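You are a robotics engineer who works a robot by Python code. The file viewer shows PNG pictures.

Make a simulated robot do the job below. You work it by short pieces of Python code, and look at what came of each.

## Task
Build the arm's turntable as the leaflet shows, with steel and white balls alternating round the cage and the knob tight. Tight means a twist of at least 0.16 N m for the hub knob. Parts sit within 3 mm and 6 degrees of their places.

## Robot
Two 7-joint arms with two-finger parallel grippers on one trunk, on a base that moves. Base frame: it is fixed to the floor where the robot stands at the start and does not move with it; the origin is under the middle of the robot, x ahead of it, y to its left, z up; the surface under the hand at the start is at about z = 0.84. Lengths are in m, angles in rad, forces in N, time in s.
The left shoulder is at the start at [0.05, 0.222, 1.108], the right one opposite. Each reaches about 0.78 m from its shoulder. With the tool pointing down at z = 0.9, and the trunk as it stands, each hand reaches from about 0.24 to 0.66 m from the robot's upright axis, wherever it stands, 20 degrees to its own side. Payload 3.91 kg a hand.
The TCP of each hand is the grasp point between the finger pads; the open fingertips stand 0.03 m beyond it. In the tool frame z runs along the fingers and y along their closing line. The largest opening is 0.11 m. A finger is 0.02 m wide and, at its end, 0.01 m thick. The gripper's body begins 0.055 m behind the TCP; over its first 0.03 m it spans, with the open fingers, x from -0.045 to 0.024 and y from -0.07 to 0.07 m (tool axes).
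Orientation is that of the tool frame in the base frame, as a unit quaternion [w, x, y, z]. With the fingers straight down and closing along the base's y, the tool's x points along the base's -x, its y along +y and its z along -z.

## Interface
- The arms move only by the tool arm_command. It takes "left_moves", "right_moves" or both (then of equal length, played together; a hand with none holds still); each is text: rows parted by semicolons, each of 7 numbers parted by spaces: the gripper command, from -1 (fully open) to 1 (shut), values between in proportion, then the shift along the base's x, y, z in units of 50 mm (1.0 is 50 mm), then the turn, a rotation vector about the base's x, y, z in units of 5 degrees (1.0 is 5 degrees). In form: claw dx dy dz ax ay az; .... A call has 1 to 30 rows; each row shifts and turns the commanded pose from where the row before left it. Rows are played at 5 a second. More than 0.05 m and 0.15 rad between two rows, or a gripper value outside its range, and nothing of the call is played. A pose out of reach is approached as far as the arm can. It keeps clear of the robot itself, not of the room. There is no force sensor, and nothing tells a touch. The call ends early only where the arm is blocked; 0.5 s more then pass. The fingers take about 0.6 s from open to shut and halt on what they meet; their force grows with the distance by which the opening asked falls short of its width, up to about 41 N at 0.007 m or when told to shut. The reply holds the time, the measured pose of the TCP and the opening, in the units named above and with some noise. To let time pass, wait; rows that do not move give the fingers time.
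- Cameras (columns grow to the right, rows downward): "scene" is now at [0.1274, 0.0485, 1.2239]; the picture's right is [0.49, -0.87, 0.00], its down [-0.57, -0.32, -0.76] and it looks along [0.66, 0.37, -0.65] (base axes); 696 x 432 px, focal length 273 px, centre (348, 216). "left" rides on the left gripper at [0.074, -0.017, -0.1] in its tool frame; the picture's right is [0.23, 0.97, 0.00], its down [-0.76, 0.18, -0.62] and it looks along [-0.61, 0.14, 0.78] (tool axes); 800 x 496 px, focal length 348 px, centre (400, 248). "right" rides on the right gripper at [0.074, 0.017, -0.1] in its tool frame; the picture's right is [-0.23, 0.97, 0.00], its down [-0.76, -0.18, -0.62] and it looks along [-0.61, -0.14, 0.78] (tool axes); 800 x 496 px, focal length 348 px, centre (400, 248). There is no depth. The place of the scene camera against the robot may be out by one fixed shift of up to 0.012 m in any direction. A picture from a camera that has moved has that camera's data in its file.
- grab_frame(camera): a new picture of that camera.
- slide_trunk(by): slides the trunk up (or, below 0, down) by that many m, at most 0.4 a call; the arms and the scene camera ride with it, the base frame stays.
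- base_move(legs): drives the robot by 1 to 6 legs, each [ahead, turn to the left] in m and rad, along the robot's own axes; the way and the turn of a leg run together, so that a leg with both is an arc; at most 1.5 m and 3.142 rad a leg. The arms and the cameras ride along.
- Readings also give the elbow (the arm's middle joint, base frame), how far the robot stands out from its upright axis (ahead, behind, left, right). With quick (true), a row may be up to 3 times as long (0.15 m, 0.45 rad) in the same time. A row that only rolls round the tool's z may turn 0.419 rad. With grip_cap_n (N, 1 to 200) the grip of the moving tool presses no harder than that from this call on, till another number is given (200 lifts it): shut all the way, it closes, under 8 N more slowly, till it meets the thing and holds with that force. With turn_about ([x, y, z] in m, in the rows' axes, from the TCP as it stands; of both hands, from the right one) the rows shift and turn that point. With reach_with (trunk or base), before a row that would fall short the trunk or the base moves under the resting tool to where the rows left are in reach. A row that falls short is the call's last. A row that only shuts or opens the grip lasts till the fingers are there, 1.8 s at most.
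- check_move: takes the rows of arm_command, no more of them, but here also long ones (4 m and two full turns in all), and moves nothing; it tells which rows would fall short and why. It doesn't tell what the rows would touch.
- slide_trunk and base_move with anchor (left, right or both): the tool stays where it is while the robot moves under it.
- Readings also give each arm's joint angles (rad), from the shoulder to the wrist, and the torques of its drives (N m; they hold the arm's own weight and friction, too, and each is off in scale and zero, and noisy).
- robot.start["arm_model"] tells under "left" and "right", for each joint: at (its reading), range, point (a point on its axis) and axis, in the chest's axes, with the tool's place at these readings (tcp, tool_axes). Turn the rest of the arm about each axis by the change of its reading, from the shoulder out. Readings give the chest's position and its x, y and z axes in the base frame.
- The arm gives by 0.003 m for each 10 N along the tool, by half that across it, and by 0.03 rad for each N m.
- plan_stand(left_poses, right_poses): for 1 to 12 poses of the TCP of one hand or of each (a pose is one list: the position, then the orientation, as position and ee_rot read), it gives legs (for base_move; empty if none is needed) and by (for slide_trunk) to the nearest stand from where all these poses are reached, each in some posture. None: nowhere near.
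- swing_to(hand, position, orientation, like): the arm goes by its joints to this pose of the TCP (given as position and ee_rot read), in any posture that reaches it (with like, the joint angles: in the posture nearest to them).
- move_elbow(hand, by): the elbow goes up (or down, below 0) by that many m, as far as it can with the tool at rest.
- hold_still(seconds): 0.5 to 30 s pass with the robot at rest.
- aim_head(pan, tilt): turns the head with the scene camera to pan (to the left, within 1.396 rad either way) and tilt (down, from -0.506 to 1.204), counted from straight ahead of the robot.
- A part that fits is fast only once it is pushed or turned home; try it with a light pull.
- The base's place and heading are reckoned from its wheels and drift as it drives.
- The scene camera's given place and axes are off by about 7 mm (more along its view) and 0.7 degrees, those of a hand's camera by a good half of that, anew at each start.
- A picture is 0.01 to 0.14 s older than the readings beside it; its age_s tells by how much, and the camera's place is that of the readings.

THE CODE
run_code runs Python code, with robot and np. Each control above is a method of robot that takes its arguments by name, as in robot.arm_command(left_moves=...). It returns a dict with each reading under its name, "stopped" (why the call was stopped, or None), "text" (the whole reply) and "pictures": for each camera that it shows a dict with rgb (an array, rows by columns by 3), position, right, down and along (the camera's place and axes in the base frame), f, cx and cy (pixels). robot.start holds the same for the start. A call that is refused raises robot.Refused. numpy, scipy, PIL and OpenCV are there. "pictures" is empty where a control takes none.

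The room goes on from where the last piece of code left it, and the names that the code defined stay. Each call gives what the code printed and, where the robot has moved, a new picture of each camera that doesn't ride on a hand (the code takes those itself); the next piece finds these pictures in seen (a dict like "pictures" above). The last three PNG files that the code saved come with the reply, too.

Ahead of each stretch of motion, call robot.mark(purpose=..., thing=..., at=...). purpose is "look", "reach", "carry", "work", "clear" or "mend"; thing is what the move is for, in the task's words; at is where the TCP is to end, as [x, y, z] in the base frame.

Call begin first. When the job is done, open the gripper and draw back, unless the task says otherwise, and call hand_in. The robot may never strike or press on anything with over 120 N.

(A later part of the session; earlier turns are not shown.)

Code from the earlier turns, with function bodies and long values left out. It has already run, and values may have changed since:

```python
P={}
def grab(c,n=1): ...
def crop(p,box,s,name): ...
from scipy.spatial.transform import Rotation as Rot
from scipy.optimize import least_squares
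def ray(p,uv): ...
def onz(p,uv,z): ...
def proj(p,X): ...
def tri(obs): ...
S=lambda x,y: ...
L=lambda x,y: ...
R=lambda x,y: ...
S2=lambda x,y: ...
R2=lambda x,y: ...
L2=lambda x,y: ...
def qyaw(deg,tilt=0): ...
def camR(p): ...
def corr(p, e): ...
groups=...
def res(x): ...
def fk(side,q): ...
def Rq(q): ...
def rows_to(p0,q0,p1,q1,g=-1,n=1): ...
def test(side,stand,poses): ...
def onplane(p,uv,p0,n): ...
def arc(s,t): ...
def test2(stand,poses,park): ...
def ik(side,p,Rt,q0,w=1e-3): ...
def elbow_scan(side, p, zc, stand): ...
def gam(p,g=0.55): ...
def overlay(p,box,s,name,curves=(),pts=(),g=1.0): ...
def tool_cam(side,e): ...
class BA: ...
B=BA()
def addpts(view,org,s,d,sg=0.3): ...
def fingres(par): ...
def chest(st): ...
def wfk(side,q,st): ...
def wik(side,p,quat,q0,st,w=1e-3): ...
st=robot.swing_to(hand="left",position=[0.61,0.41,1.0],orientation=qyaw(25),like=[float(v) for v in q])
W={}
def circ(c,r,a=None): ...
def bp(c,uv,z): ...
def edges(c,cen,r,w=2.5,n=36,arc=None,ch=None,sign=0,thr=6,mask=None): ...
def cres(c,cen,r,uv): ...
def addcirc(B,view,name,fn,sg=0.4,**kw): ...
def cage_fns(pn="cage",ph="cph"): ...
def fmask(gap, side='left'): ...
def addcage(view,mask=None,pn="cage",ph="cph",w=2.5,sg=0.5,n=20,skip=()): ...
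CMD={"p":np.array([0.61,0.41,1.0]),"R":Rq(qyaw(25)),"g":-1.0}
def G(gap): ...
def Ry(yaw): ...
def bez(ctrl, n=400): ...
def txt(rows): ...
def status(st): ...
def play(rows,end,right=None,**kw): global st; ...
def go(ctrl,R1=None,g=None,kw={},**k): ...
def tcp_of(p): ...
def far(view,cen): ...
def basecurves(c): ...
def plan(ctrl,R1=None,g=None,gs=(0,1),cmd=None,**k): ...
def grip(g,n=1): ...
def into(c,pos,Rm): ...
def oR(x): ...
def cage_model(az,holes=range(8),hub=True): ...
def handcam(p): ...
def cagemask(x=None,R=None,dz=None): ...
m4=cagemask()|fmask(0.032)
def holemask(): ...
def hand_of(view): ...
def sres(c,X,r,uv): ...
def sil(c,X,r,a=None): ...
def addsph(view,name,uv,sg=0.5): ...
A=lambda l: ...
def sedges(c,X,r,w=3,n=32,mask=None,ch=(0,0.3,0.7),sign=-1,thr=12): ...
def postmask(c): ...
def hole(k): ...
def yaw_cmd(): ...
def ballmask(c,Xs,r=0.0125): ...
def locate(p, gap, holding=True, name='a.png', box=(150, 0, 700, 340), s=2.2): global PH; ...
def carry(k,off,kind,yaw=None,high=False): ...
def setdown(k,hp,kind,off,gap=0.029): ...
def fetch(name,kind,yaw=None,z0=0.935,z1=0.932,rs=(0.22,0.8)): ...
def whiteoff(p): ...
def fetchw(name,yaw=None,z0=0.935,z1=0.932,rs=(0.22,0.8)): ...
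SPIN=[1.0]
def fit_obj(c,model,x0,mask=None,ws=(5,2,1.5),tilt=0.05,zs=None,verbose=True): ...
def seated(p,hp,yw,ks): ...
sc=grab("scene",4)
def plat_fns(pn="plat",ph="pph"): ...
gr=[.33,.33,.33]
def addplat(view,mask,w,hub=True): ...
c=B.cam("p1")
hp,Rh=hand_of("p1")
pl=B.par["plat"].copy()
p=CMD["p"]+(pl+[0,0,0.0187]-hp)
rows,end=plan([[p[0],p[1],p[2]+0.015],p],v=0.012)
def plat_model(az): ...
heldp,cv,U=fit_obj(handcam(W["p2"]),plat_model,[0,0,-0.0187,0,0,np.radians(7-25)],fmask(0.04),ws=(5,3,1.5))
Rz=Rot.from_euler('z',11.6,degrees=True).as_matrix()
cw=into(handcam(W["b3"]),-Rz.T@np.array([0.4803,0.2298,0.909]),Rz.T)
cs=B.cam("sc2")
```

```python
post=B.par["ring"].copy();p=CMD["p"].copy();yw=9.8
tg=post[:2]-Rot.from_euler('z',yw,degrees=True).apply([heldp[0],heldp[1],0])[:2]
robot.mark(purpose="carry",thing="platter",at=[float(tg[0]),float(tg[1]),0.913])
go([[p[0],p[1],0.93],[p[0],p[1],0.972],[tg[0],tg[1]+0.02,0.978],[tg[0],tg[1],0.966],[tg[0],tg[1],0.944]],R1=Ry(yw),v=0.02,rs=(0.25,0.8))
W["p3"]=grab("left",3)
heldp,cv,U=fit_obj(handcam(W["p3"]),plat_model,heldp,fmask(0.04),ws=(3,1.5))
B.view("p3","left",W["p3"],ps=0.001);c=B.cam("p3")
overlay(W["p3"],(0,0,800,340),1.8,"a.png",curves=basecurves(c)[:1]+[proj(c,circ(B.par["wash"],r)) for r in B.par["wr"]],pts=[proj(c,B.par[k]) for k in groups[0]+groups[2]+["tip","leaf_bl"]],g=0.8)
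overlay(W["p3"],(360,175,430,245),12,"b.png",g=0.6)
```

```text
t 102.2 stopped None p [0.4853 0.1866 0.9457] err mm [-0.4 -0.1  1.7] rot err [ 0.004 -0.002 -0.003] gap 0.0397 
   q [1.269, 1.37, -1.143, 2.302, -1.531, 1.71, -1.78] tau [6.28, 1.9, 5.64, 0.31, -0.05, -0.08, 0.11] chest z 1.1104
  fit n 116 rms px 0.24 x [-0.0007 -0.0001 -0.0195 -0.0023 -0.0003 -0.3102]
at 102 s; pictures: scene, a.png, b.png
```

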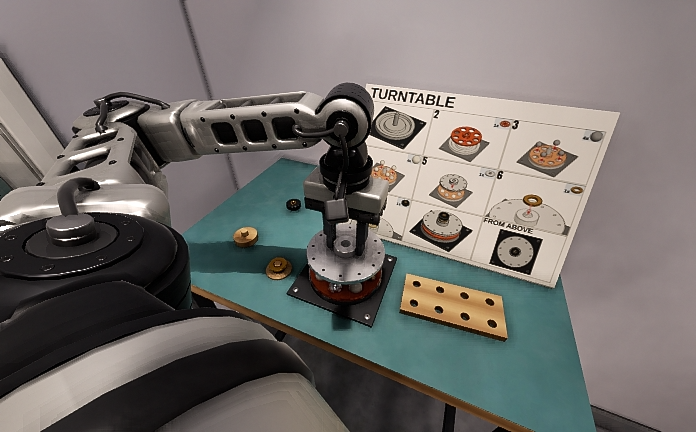

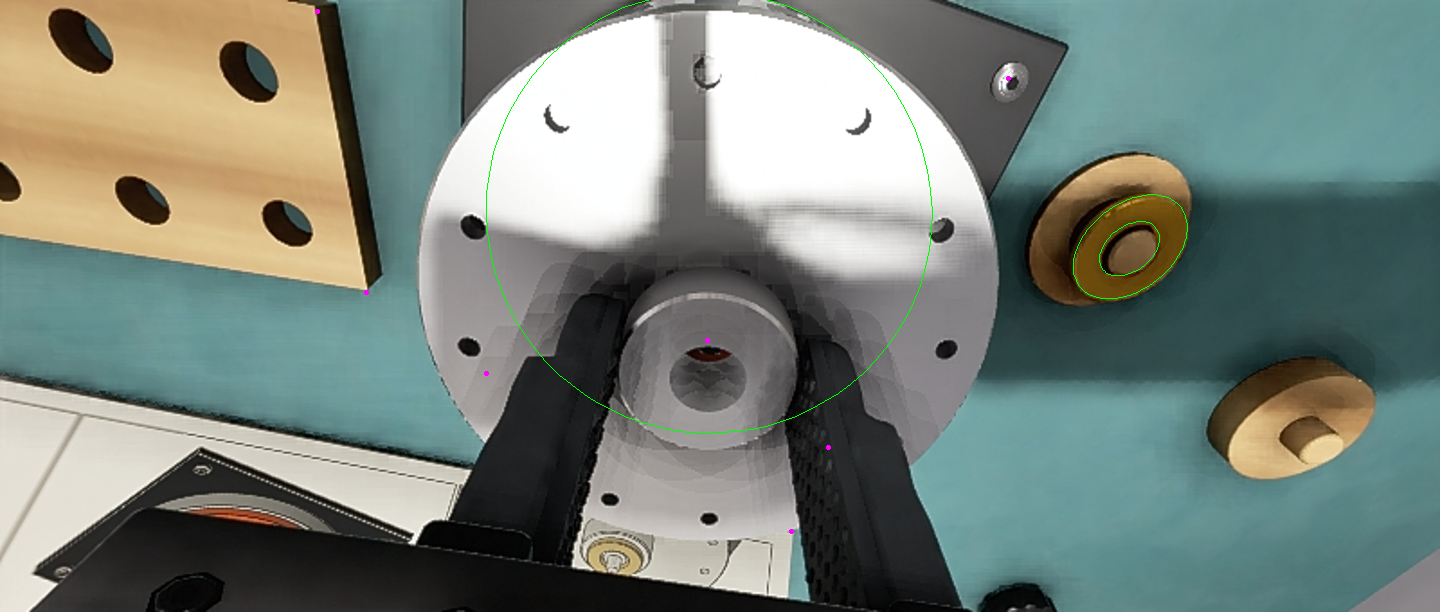

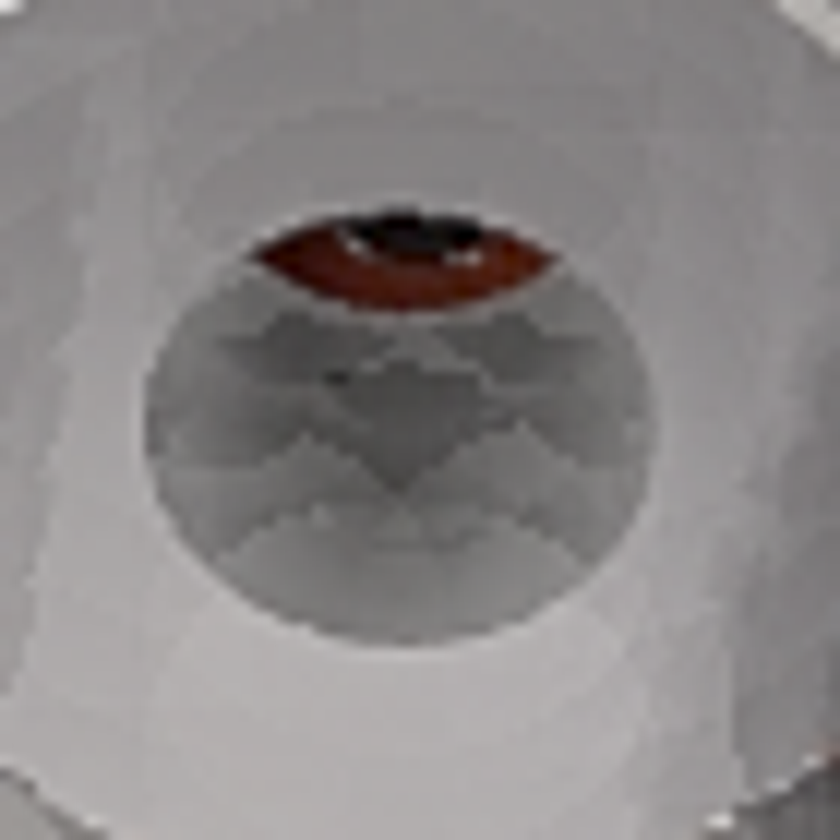

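```python
B.add("th",[0.0063])
def addtray(view,ks,mask=None,w=3):
    return [addcirc(B,view,"th"+k,(lambda k:lambda p:(np.r_[p[k][:2],p["tray_fl"][2]],p["th"][0]))(k),0.6,w=w,n=16,ch=[1,0,0],sign=1,thr=10,mask=mask) for k in ks]
def addwash(view,w=2.5,mask=None):
    az=far(view,B.par["wash"])
    return [addcirc(B,view,"wo",lambda p:(p["wash"]-[0,0,0.0004],p["wr"][0]),0.5,w=w,n=20,arc=(az-70,az+70),ch=[1,0,0],sign=-1,mask=mask),
            addcirc(B,view,"wi",lambda p:(p["wash"],p["wr"][1]),0.5,w=w,n=16,arc=(az+110,az+250),ch=[1,0,0],sign=1,mask=mask)]
addpts("p3",(0,0),1.8,dict(s_nl=(1010,81),tray_fl=(366,289)),0.7)
B.view("h6","left",W["h6"],ps=0.001);B.view("b3","left",W["b3"],ps=0.001)
addpts("h6",(150,0),2.2,dict(s_nl=(1187,225),s_fl=(835,668),tip=(798,594),tray_nl=(237,99),tray_fl=(246,463)),0.6)
addpts("b3",(150,0),2.2,dict(s_nl=(767,63),s_fl=(546,595),s_fr=(33,476),tip=(255,452),peg=(957,331)),0.6)
B.solve()
for w in(3,1.5):
    U=addtray("p3",["sn1","sn2","sf1","sf2"],w=w)+addwash("p3",w);addtray("h6",["sn1","sf1"],w=w);addwash("b3",w)
    B.solve(show=["ring","tip","wash","wr","th","v_p3"])
B.bad()
hp,Rh=hand_of("p3");print("TCP",hp,"cmd",CMD["p"],"tip in hand",Rh.T@(B.par["tip"]-hp),"held",heldp)
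c=B.cam("p3")
overlay(W["p3"],(0,0,800,340),1.8,"a.png",pts=np.vstack(U),g=0.8)
overlay(W["p3"],(360,175,430,245),12,"b.png",g=0.6,curves=[proj(c,circ(B.par["tip"],0.003))]+[proj(handcam(c),circ(heldp[:3]-[0,0,d],0.0082)) for d in(0,0.021)])
```

```text
chi2 688.1 n 2063 p 233
chi2 780.2 n 2226 p 233
  tip [0.485  0.1863 0.9054] +- [0.6304 0.3258 0.9421]
  ring [0.485  0.1864 0.8555] +- [0.6313 0.3255 0.9768]
  wash [0.4343 0.3018 0.8564] +- [0.6175 0.6542 1.2158]
  wr [0.0159 0.0083] +- [0.0923 0.0548]
  v_p3 [-0.0002  0.0001 -0.0004 -0.0023 -0.0028  0.0029] +- [0.3531 0.3904 0.332  1.4975 1.8534 0.8882]
  th [0.0069] +- [0.034]
chi2 770.4 n 2230 p 233
  tip [0.4851 0.1863 0.9054] +- [0.6304 0.3258 0.9421]
  ring [0.485  0.1864 0.8555] +- [0.6313 0.3254 0.9768]
  wash [0.4343 0.3018 0.8564] +- [0.6175 0.6539 1.2156]
  wr [0.0159 0.0083] +- [0.0927 0.0544]
  v_p3 [-0.0002  0.0002 -0.0004 -0.0022 -0.0031  0.003 ] +- [0.3532 0.39   0.3319 1.4938 1.8581 0.8879]
  th [0.0069] +- [0.0324]
  bad Vleft sf1 2.9 [-1.5323 -3.822 ]
TCP [0.4845 0.1864 0.9438] cmd [0.4857 0.1867 0.944 ] tip in hand [ 0.0003 -0.0003 -0.0384] held [-0.0007 -0.0001 -0.0195 -0.0023 -0.0003 -0.3102]
at 102 s; pictures: a.png, b.png
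```

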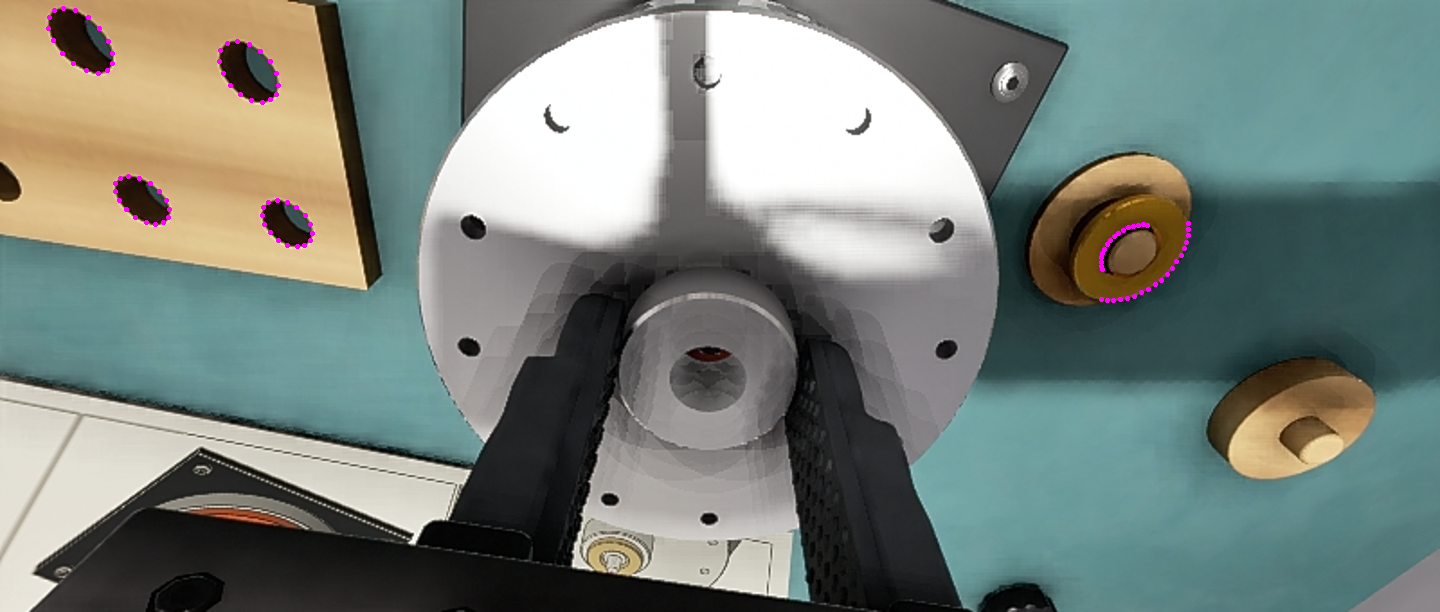

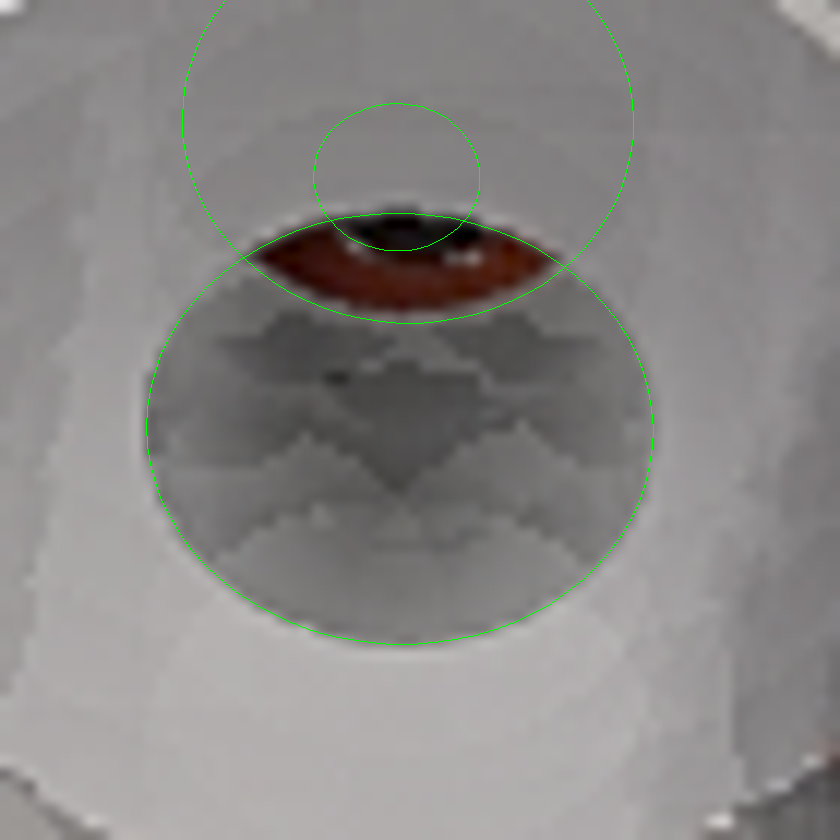

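```python
d=Rh@np.array([0.0011,0.0001,0]);p=CMD["p"]+[d[0],d[1],0]
go([[p[0],p[1],0.942],[p[0],p[1],0.929]],v=0.006)
W["p4"]=grab("left",2)
x,cv,U=fit_obj(handcam(W["p4"]),plat_model,heldp,fmask(0.04),ws=(3,1.5));print(tcp_of(W["p4"])[0])
overlay(W["p4"],(300,120,490,280),5,"a.png",g=0.8)
```

```text
t 103.2 stopped None p [0.4867 0.1878 0.9304] err mm [-0.1  0.9  1.4] rot err [ 0.006  0.001 -0.003] gap 0.0397 
   q [1.23, 1.37, -1.166, 2.297, -1.574, 1.674, -1.789] tau [6.85, 1.49, 5.94, 0.13, -0.41, -0.48, 0.08] chest z 1.1104
  fit n 116 rms px 0.21 x [-0.0007 -0.0001 -0.0195 -0.0029 -0.0009 -0.3103]
[0.4857 0.1858 0.929 ]
at 103 s; pictures: scene, a.png
```

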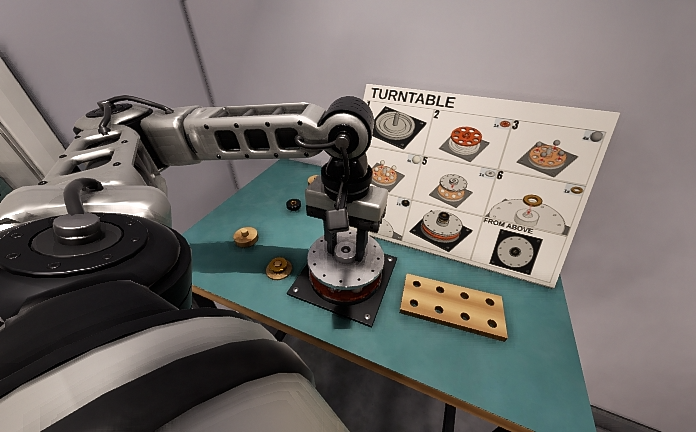

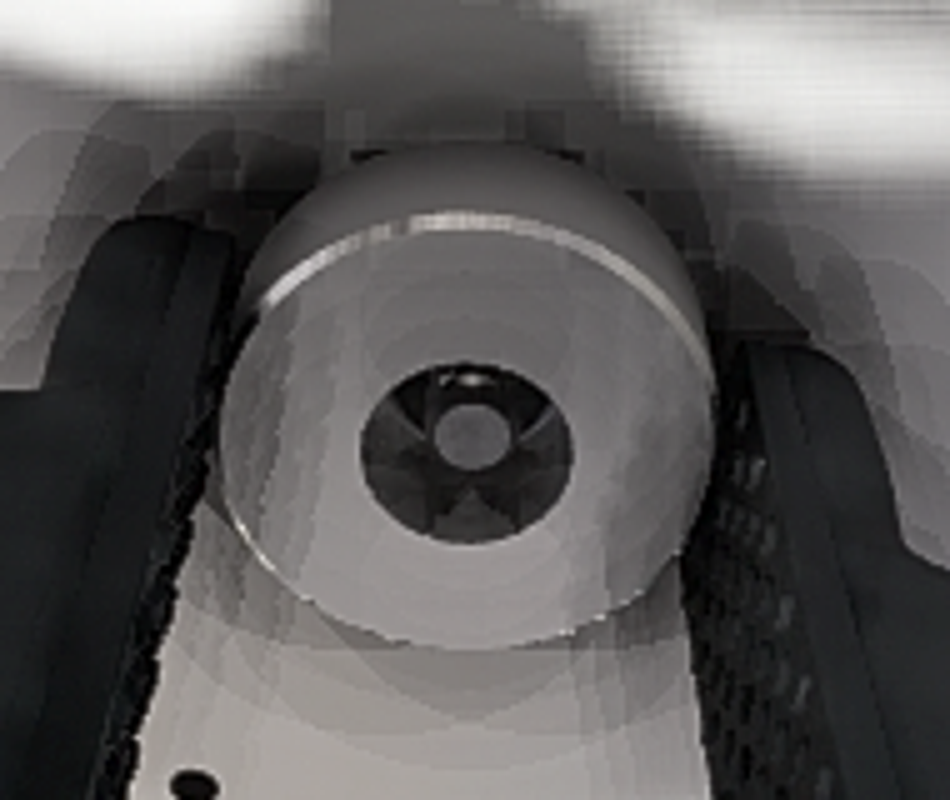

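```python
d=Rh@np.array([0.0002,0.0005,0]);p=CMD["p"]+[d[0],d[1],0]
go([[p[0],p[1],0.925],[p[0],p[1],0.9125]],v=0.006)
W["p5"]=grab("left",2)
x,cv,U=fit_obj(handcam(W["p5"]),plat_model,heldp,fmask(0.04),ws=(3,1.5));print(tcp_of(W["p5"])[0])
overlay(W["p5"],(300,120,490,280),5,"a.png",g=0.8)
B.view("p5","left",W["p5"],ps=0.001);c=B.cam("p5")
overlay(W["p5"],(0,0,800,340),1.8,"b.png",pts=[proj(c,B.par[k]) for k in groups[0]+groups[2]+["tip","peg"]],g=0.8)
```

```text
t 104.3 stopped None p [0.4883 0.1866 0.9156] err mm [ 1.4 -0.9  3.1] rot err [ 0.002  0.004 -0.005] gap 0.0397 
   q [1.194, 1.375, -1.187, 2.293, -1.613, 1.634, -1.799] tau [5.97, 1.77, 5.26, -1.07, -0.99, -0.63, 0.01] chest z 1.1104
  fit n 119 rms px 0.31 x [-0.0008 -0.0001 -0.0195 -0.0043 -0.0027 -0.3103]
[0.4859 0.1856 0.9142]
at 104 s; pictures: scene, a.png, b.png
```

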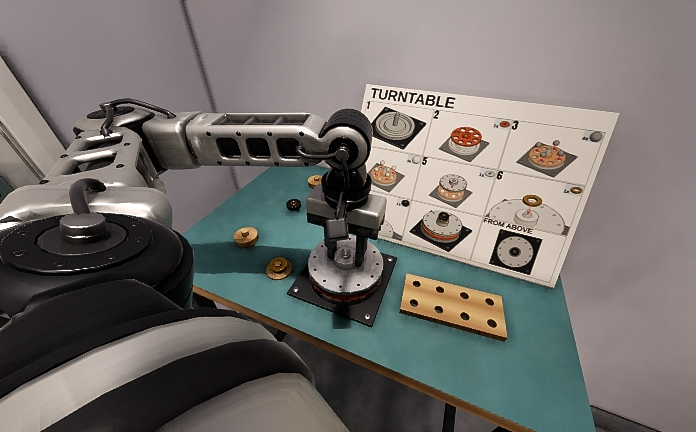

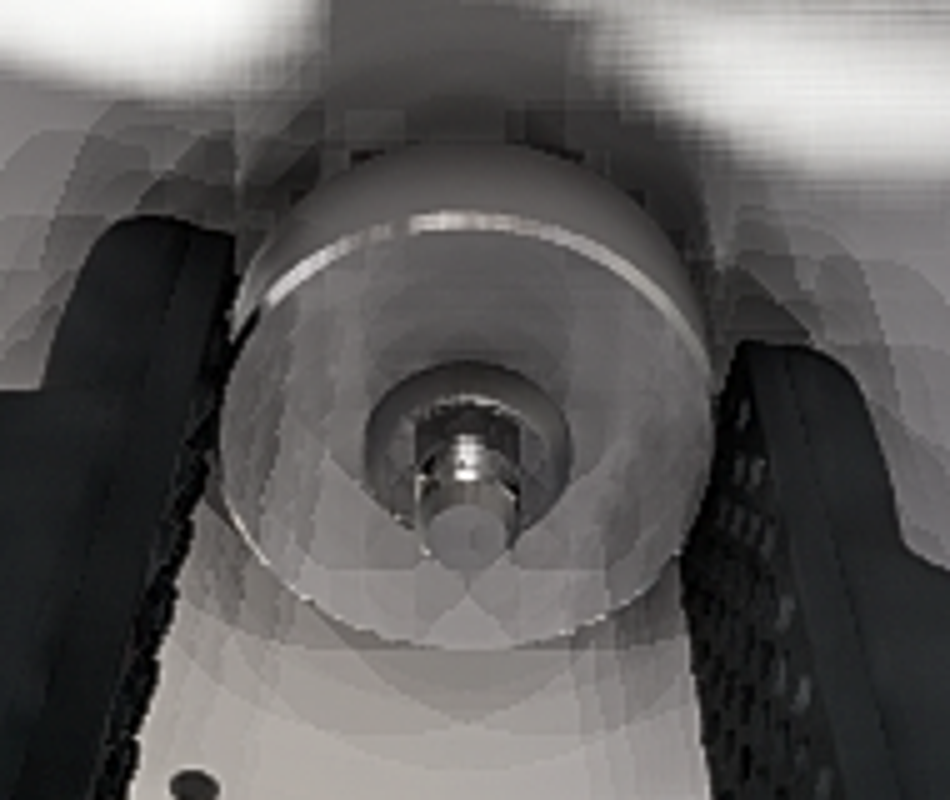

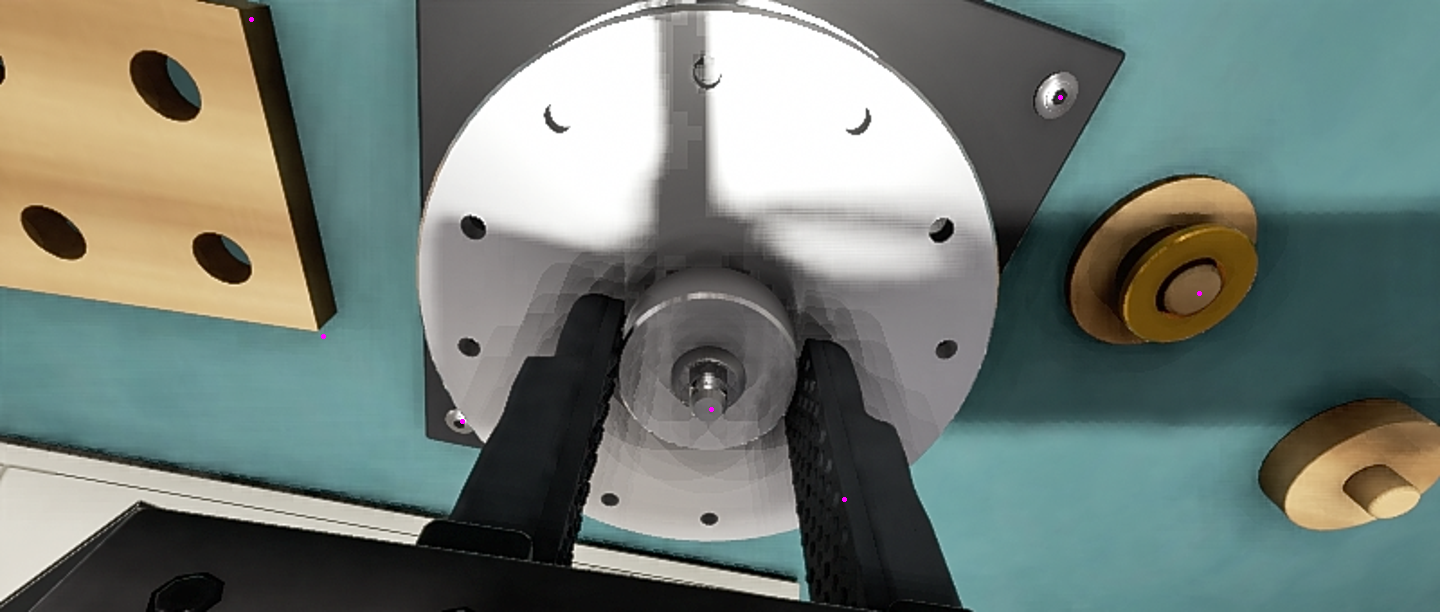

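```python
heldp=x
addpts("p5",(0,0),1.8,dict(s_nl=(1056,95),tray_fl=(318,331),tray_nl=(239,9),peg=(1195,290)),0.7);addpts("p5",(300,120),5,dict(tip=(467,540)),0.4)
B.solve()
addtray("p5",["sn1","sf1","sf2"],w=2.5);addwash("p5",2.5);B.solve(show=["tip","wash","wr","v_p5","peg"]);B.bad()
hp,Rh=hand_of("p5");HUB=hp+Rh@heldp[:3];print("TCP",hp,"cmd",CMD["p"],"hub top",HUB,"platter rot",np.degrees(Rot.from_matrix(Rh@oR(heldp)).as_rotvec()))
w0=B.par["wash"]
for v,box,s,n in[("a7",(620,0,800,130),7,"a.png"),("p5",(585,85,710,200),9,"b.png")]:
    c=B.cam(v);overlay(W[v],box,s,n,curves=[proj(c,circ(w0-[0,0,d],0.016)) for d in(0,0.002,0.004)]+[proj(c,circ(w0,0.0083))],g=0.7)
```

```text
chi2 809.9 n 2246 p 239
chi2 830.0 n 2330 p 239
  tip [0.4851 0.1863 0.9056] +- [0.6224 0.3152 0.9309]
  peg [0.4341 0.3017 0.8581] +- [0.6131 0.5121 1.0692]
  wash [0.4345 0.3021 0.8559] +- [0.6088 0.6137 1.1554]
  wr [0.0159 0.0084] +- [0.0832 0.0497]
  v_p5 [ 0.0002  0.0012 -0.0002  0.0031 -0.0037  0.0033] +- [0.3125 0.3245 0.3325 1.2009 1.6982 0.8092]
  bad Vleft sf1 3.0 [-1.6165 -3.8971]
  bad p5 tip 2.6 [-1.8007 -3.1339]
TCP [0.4861 0.1867 0.914 ] cmd [0.4869 0.1875 0.9125] hub top [0.4854 0.1867 0.8946] platter rot [ 0.1657 -0.3102 -8.0331]
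at 104 s; pictures: a.png, b.png
```

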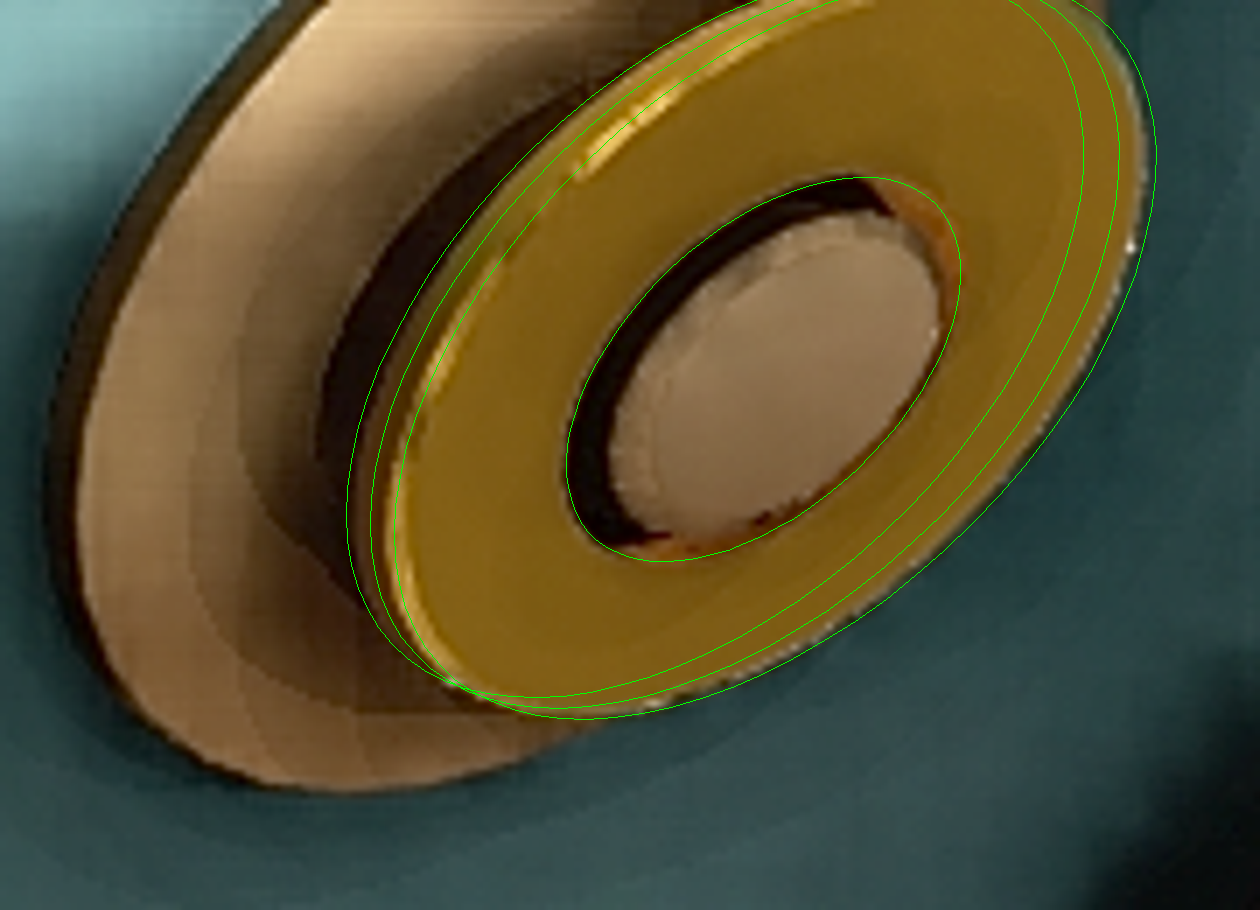

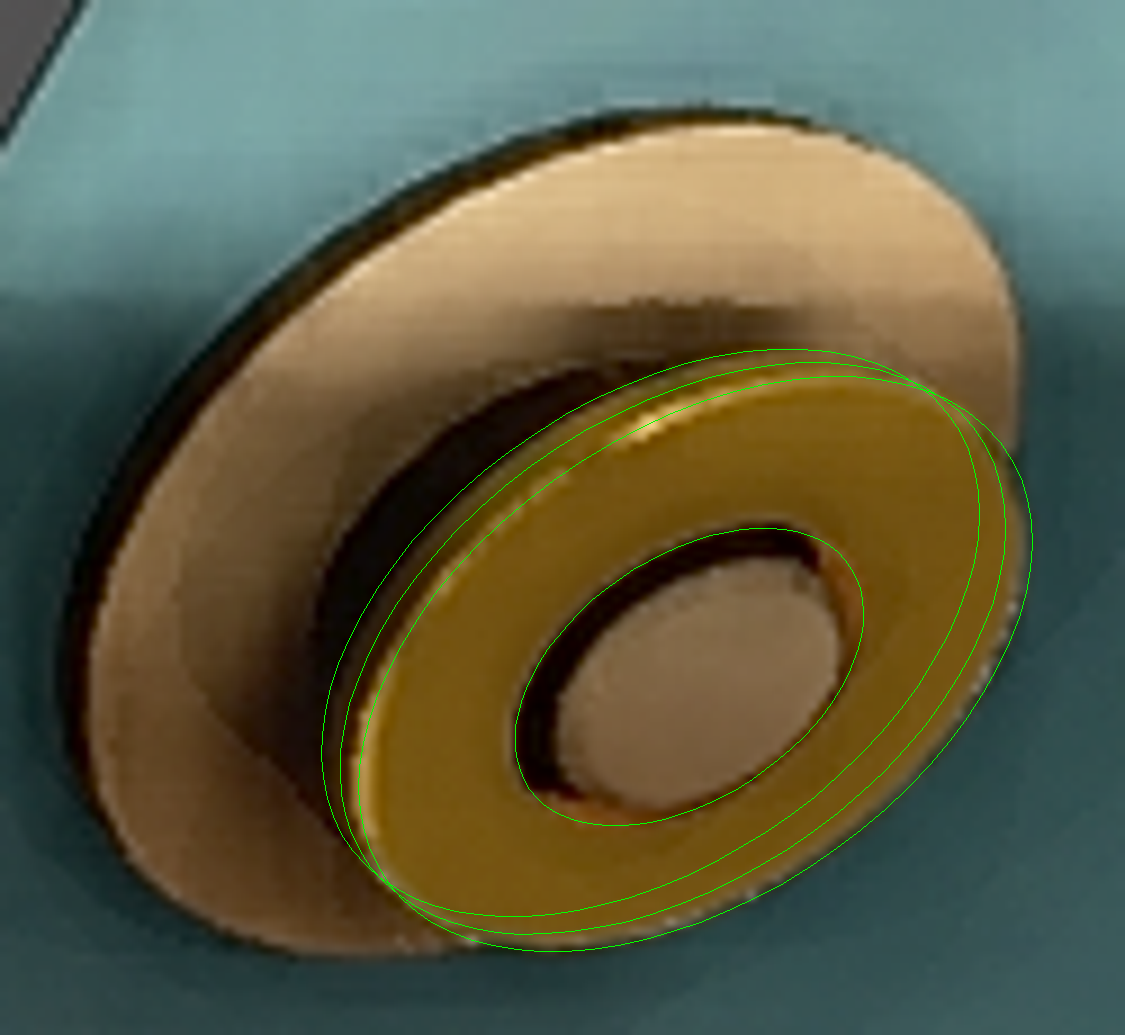

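```python
p=CMD["p"].copy();w0=B.par["wash"].copy()
robot.mark(purpose="clear",thing="platter",at=[float(p[0]),float(p[1]),0.95])
play([[G(0.052),0,0,0.03,0,0,0]],{"p":p+[0,0,0.0015],"g":G(0.052)})
robot.mark(purpose="reach",thing="washer",at=[float(w0[0]),float(w0[1]),0.8815])
go([[p[0],p[1],0.94],[p[0],p[1],0.962],[w0[0],w0[1],0.958],[w0[0],w0[1],0.925],[w0[0],w0[1],0.902]],R1=Ry(30),g=G(0.044),v=0.025,gs=(0.5,0.8),rs=(0.3,0.85))
W["w1"]=grab("left",3);B.view("w1","left",W["w1"],ps=0.001);c=B.cam("w1")
overlay(W["w1"],(0,0,800,340),1.8,"a.png",curves=[proj(c,circ(w0,r)) for r in B.par["wr"]],pts=[proj(c,B.par[k]) for k in groups[0]+["tip","knob"]],g=0.8)
```

```text
t 105.2 stopped None p [0.4887 0.1879 0.9163] err mm [1.8 0.4 2.3] rot err [0.004 0.    0.001] gap 0.0525 
   q [1.196, 1.374, -1.187, 2.292, -1.614, 1.634, -1.792] tau [5.6, 2.71, 5.08, 0.71, 0.01, 0.0, 0.06] chest z 1.1092
t 107.9 stopped None p [0.4332 0.3018 0.9035] err mm [-1.3 -0.3  1.5] rot err [0.    0.    0.002] gap 0.0444 
   q [1.253, 1.918, -1.388, 2.391, -1.583, 1.414, -1.859] tau [1.03, 2.88, 4.24, 0.59, -0.04, -0.04, 0.08] chest z 1.1095
at 108 s; pictures: scene, a.png
```

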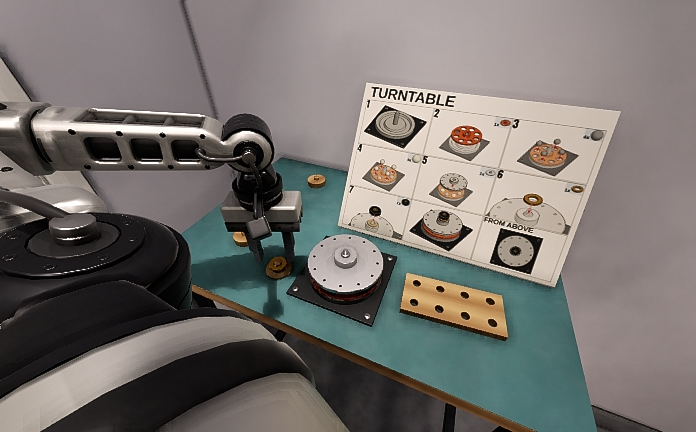

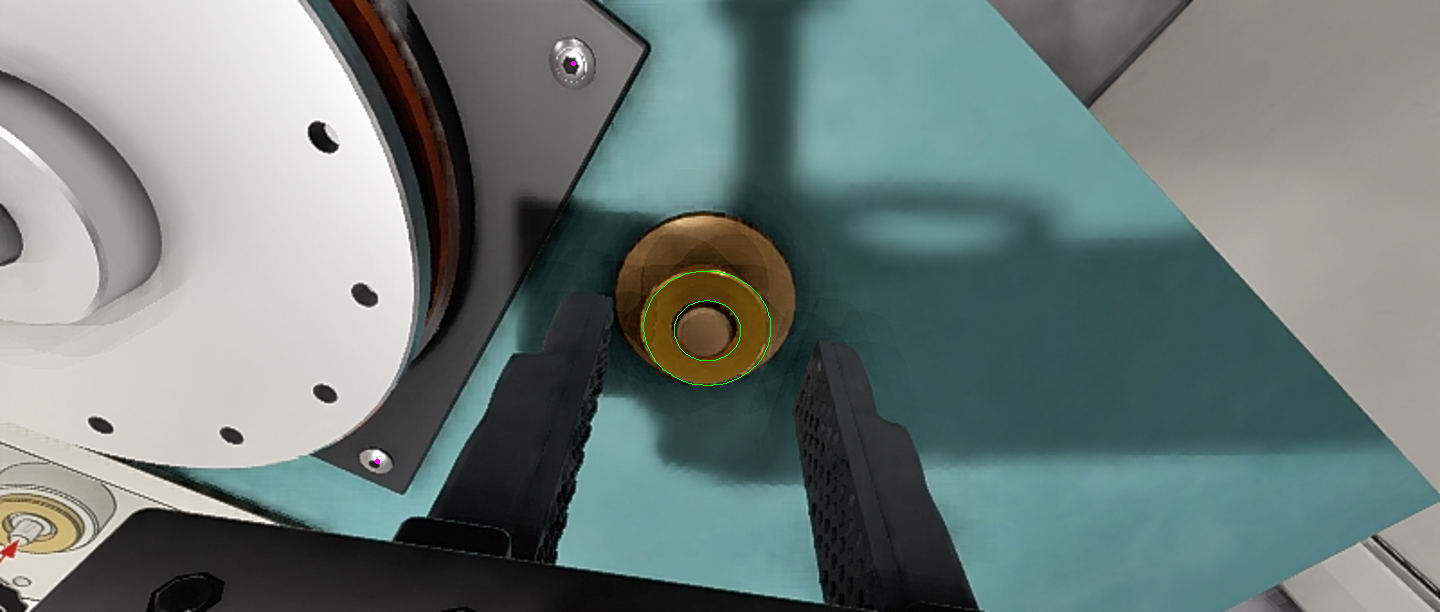

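```python
addpts("w1",(0,0),1.8,dict(s_nl=(572,63),s_fl=(376,461),peg=(705,331)),0.6)
B.add("plat2",HUB);B.add("pph2",[np.radians(-8.03)])
B.extra["p2c"]=lambda p:(p["plat2"][:2]-p["ring"][:2])/0.0004
def addplat2(view,mask,w):
    az=far(view,B.par["plat2"]);U=[]
    for k,fn in plat_fns("plat2","pph2").items():
        if k=="rim": U.append(addcirc(B,view,"p2"+k,fn,0.6,w=w,arc=(az-75,az+75),n=30,ch=[1,0,0],sign=-1,mask=mask,thr=12))
        elif k[0]=="h" and k!="hub": U.append(addcirc(B,view,"p2"+k,fn,0.6,w=min(w,3),n=8,ch=gr,sign=1,thr=20,mask=mask))
    return np.vstack(U)
lm=np.zeros((496,800),bool);lm[245:,:110]=True
for w in(3,1.5):
    U=np.vstack(addwash("w1",w)+[addplat2("w1",fmask(0.046)|lm,w)]);addplat2("p5",fmask(0.04),w)
    B.solve(show=["tip","wash","wr","v_w1","peg","plat2","pph2","m_left"])
B.bad()
hp,Rh=hand_of("w1");print("TCP",hp,"cmd",CMD["p"],"washer in hand",Rh.T@(B.par["wash"]-hp))
c=B.cam("w1");w0=B.par["wash"].copy()
overlay(W["w1"],(330,105,455,225),8,"a.png",curves=[proj(c,circ(w0,r)) for r in B.par["wr"]],pts=U,g=0.8)
```

```text
chi2 951.1 n 2497 p 249
  m_left [ 0.0031 -0.0004  0.0054  0.0058 -0.004   0.0071] +- [0.2211 0.5001 0.8347 0.8764 1.1661 1.188 ]
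  tip [0.4851 0.1863 0.9056] +- [0.6046 0.3091 0.9217]
  peg [0.4341 0.3014 0.8584] +- [0.592  0.4573 1.0251]
  wash [0.4344 0.3016 0.8565] +- [0.585  0.4341 1.0031]
  wr [0.0159 0.0083] +- [0.0628 0.0389]
  v_w1 [-0.0001  0.0003 -0.0001 -0.0009  0.0005  0.0028] +- [0.3376 0.3896 0.3837 1.56   1.5269 1.0909]
  plat2 [0.4855 0.1868 0.8946] +- [0.619  0.3157 0.9466]
  pph2 [-0.1407] +- [1.654]
chi2 891.3 n 2495 p 249
  m_left [ 0.0031 -0.0004  0.0054  0.0058 -0.004   0.007 ] +- [0.2214 0.5001 0.8347 0.876  1.1683 1.1886]
  tip [0.4851 0.1863 0.9056] +- [0.6046 0.3091 0.9217]
  peg [0.4341 0.3013 0.8584] +- [0.592  0.4569 1.0248]
  wash [0.4344 0.3015 0.8566] +- [0.5849 0.4329 1.0021]
  wr [0.0159 0.0083] +- [0.0624 0.0388]
  v_w1 [-0.0001  0.0003 -0.     -0.001   0.001   0.0031] +- [0.337  0.3898 0.3828 1.575  1.5386 1.0935]
  plat2 [0.4855 0.1868 0.8946] +- [0.6191 0.3156 0.9466]
  pph2 [-0.1409] +- [1.6561]
  bad Vleft sf1 3.0 [-1.599  -3.9946]
  bad p5 tip 3.2 [-2.3025 -3.818 ]
TCP [0.4329 0.3017 0.9015] cmd [0.4345 0.3021 0.902 ] washer in hand [ 0.0012 -0.0009 -0.0448]
at 108 s; pictures: a.png
```

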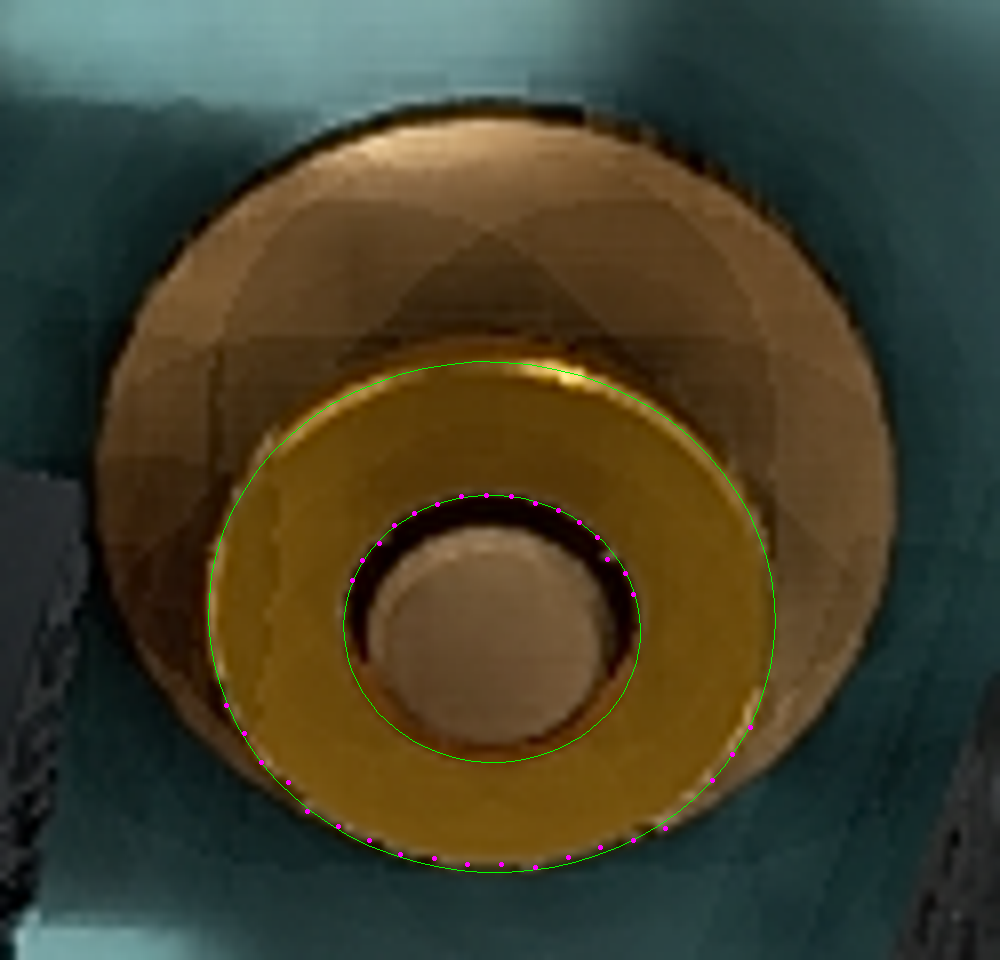

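```python
p=CMD["p"]+(w0+[0,0,0.0250]-hp)
rows,end=plan([[p[0],p[1],p[2]+0.012],p],v=0.01);end["g"]=G(0.0255)
play(rows+grip(rows[-1][0])+grip(G(0.0255)),end)
W["w2"]=grab("left",3)
def wash_model(az): return [([0,0,-0.0004],0.0159,dict(arc=(az-55,az+55),n=20,ch=[1,0,0],sign=-1)),([0,0,0],0.0083,dict(arc=(az+110,az+250),n=20,ch=[1,0,0],sign=1))]
heldw,cv,U=fit_obj(handcam(W["w2"]),wash_model,[0,0,-0.025,0,0,0],None,ws=(5,2),tilt=0.01,zs=0.001)
overlay(W["w2"],(320,130,470,270),7,"a.png",curves=cv,pts=U,g=0.7)
```

```text
t 109.5 stopped None p [0.4365 0.3024 0.8831] err mm [0.6 0.6 0.9] rot err [0.    0.    0.002] gap 0.0307 
   q [1.216, 1.894, -1.436, 2.374, -1.641, 1.349, -1.847] tau [1.59, 2.59, 4.62, 0.45, 0.01, -0.05, 0.09] chest z 1.1095
  fit n 44 rms px 0.21 x [-0.0013 -0.     -0.0251  0.0108  0.0058  0.    ]
at 110 s; pictures: scene, a.png
```

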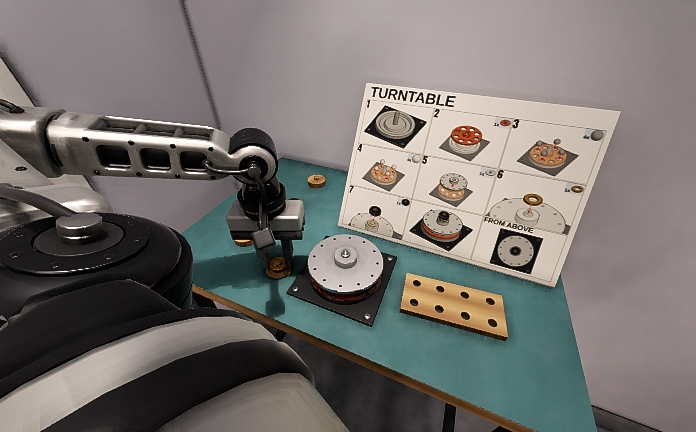

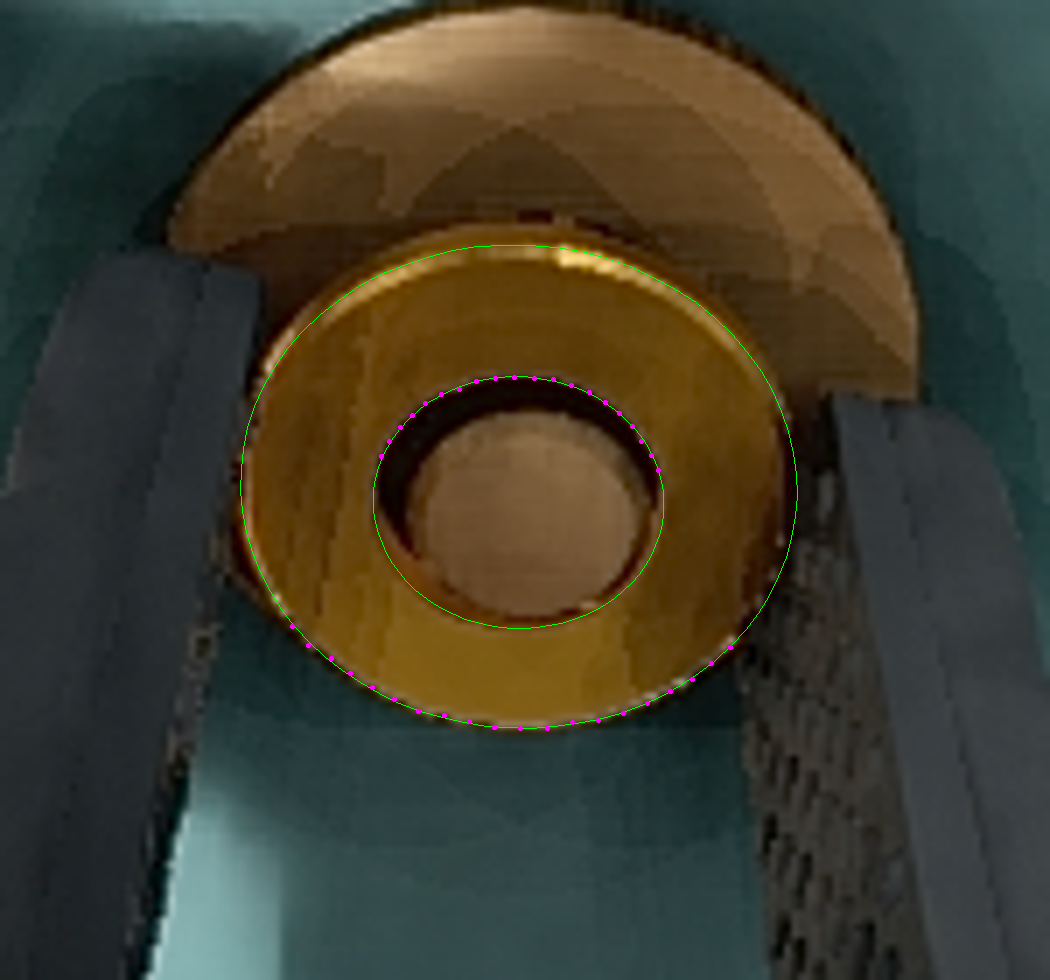

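```python
post=B.par["tip"].copy();p=CMD["p"].copy();yw=85
tg=post[:2]-Rot.from_euler('z',yw,degrees=True).apply([heldw[0],heldw[1],0])[:2]
robot.mark(purpose="carry",thing="washer",at=[float(tg[0]),float(tg[1]),0.9255])
go([[p[0],p[1],0.92],[p[0],p[1],0.955],[tg[0],tg[1]+0.005,0.962],[tg[0],tg[1],0.948],[tg[0],tg[1],0.933]],R1=Ry(yw),v=0.02,rs=(0.2,0.8))
W["w3"]=grab("left",3)
hc=handcam(W["w3"])
def platloc(p,gap,mask=None):
    yw=yaw_cmd();Rz=Rot.from_euler('z',yw).as_matrix();est=(np.array(st["left_position"])+tcp_of(p)[0]+CMD["p"])/3
    x0=np.r_[Rz.T@(B.par["plat2"]-est),0,0,PPH[0]-yw]
    def model(az):
        M=plat_model(az);del M[1];return M
    m=fmask(gap) if mask is None else fmask(gap)|mask
    x,cv,U=fit_obj(handcam(p),model,x0,m,ws=(5,3,1.5),tilt=0.004,zs=0.002)
    PPH[0]=x[5]+yw;hp=B.par["plat2"]-Rz@x[:3]
    print("  hand",hp,"minus cmd mm",np.round((hp-CMD["p"])*1000,1),"platter phase",round(np.degrees(PPH[0]),1))
    return x,hp,cv,U
PPH=[B.par["pph2"][0]]
x,hp,cv,U=platloc(W["w3"],0.032)
overlay(W["w3"],(200,0,600,320),3,"a.png",curves=cv+[proj(hc,circ(heldw[:3],r)) for r in(0.0083,0.0159)]+[proj(hc,circ(x[:3]+[0,0,0.011],0.003))],pts=U,g=0.8)
```

```text
t 113.1 stopped None p [0.4866 0.1863 0.9357] err mm [ 1.4 -1.4  2.7] rot err [-0.003  0.003  0.004] gap 0.0306 
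   q [1.302, 1.381, -1.213, 2.295, -1.545, 1.674, -0.476] tau [5.72, 1.85, 4.99, 0.64, -0.08, -0.16, 0.02] chest z 1.1091
  fit n 100 rms px 0.26 x [-0.0006 -0.0002 -0.0387 -0.002  -0.0023 -1.6284]
  hand [0.4854 0.1874 0.9333] minus cmd mm [ 0.2 -0.3  0.3] platter phase -8.3
at 113 s; pictures: scene, a.png
```

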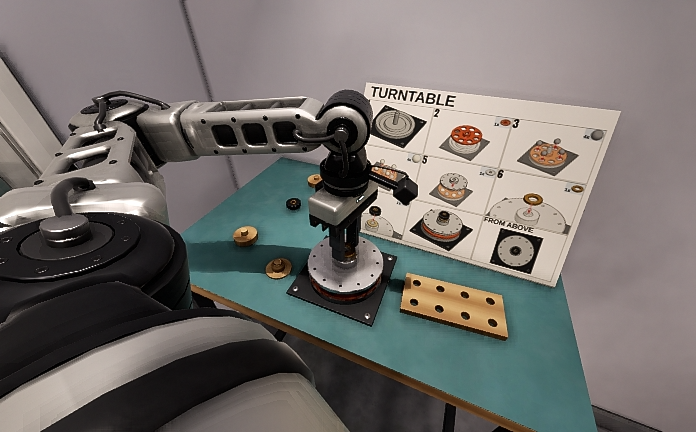

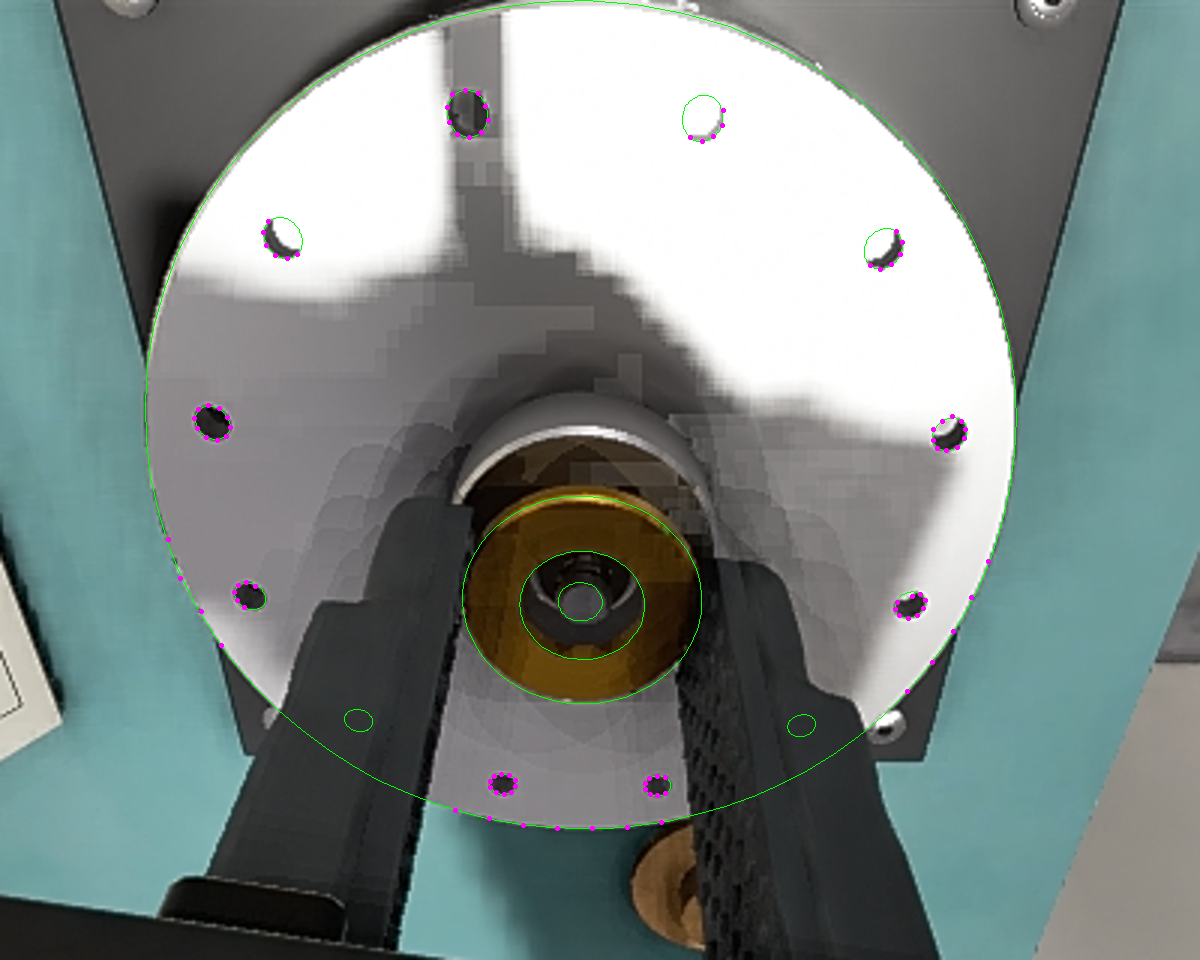

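```python
d=Rot.from_euler('z',yaw_cmd()).apply([0.0006,-0.0001,0]);p=CMD["p"]+[d[0],d[1],-0.0082]
rows,end=plan([p],v=0.005);end["g"]=G(0.046)
play(rows+grip(rows[-1][0])+grip(G(0.046)),end)
W["w4"]=grab("left",3);hc=handcam(W["w4"])
x,hp,cv,U=platloc(W["w4"],0.048)
xw,cv2_,U=fit_obj(hc,wash_model,np.r_[x[:2],x[2]+0.003,0,0,0],None,ws=(4,2),tilt=0.02,zs=0.001);print("washer minus hub",xw[:3]-x[:3])
overlay(W["w4"],(310,120,480,280),6,"a.png",curves=cv2_,g=0.7)
overlay(W["a4"],(495,240,565,305),14,"b.png",g=0.5)
overlay(P["right"],(725,135,795,195),14,"c.png",g=0.5)
```

```text
t 114.4 stopped None p [0.4857 0.1882 0.9252] err mm [ 0.4 -0.1  0.4] rot err [0.    0.003 0.004] gap 0.0458 
   q [1.279, 1.386, -1.227, 2.299, -1.569, 1.649, -0.48] tau [5.84, 1.03, 4.97, -0.02, 0.01, -0.05, 0.05] chest z 1.109
  fit n 95 rms px 0.27 x [-0.002  -0.0005 -0.03   -0.0015 -0.0026 -1.6339]
  hand [0.4852 0.1888 0.9246] minus cmd mm [-0.1  0.5 -0.2] platter phase -8.6
  fit n 41 rms px 0.44 x [-0.003  -0.     -0.0234  0.0086 -0.0105 -0.    ]
washer minus hub [-0.001   0.0004  0.0066]
at 114 s; pictures: scene, a.png, b.png, c.png
```

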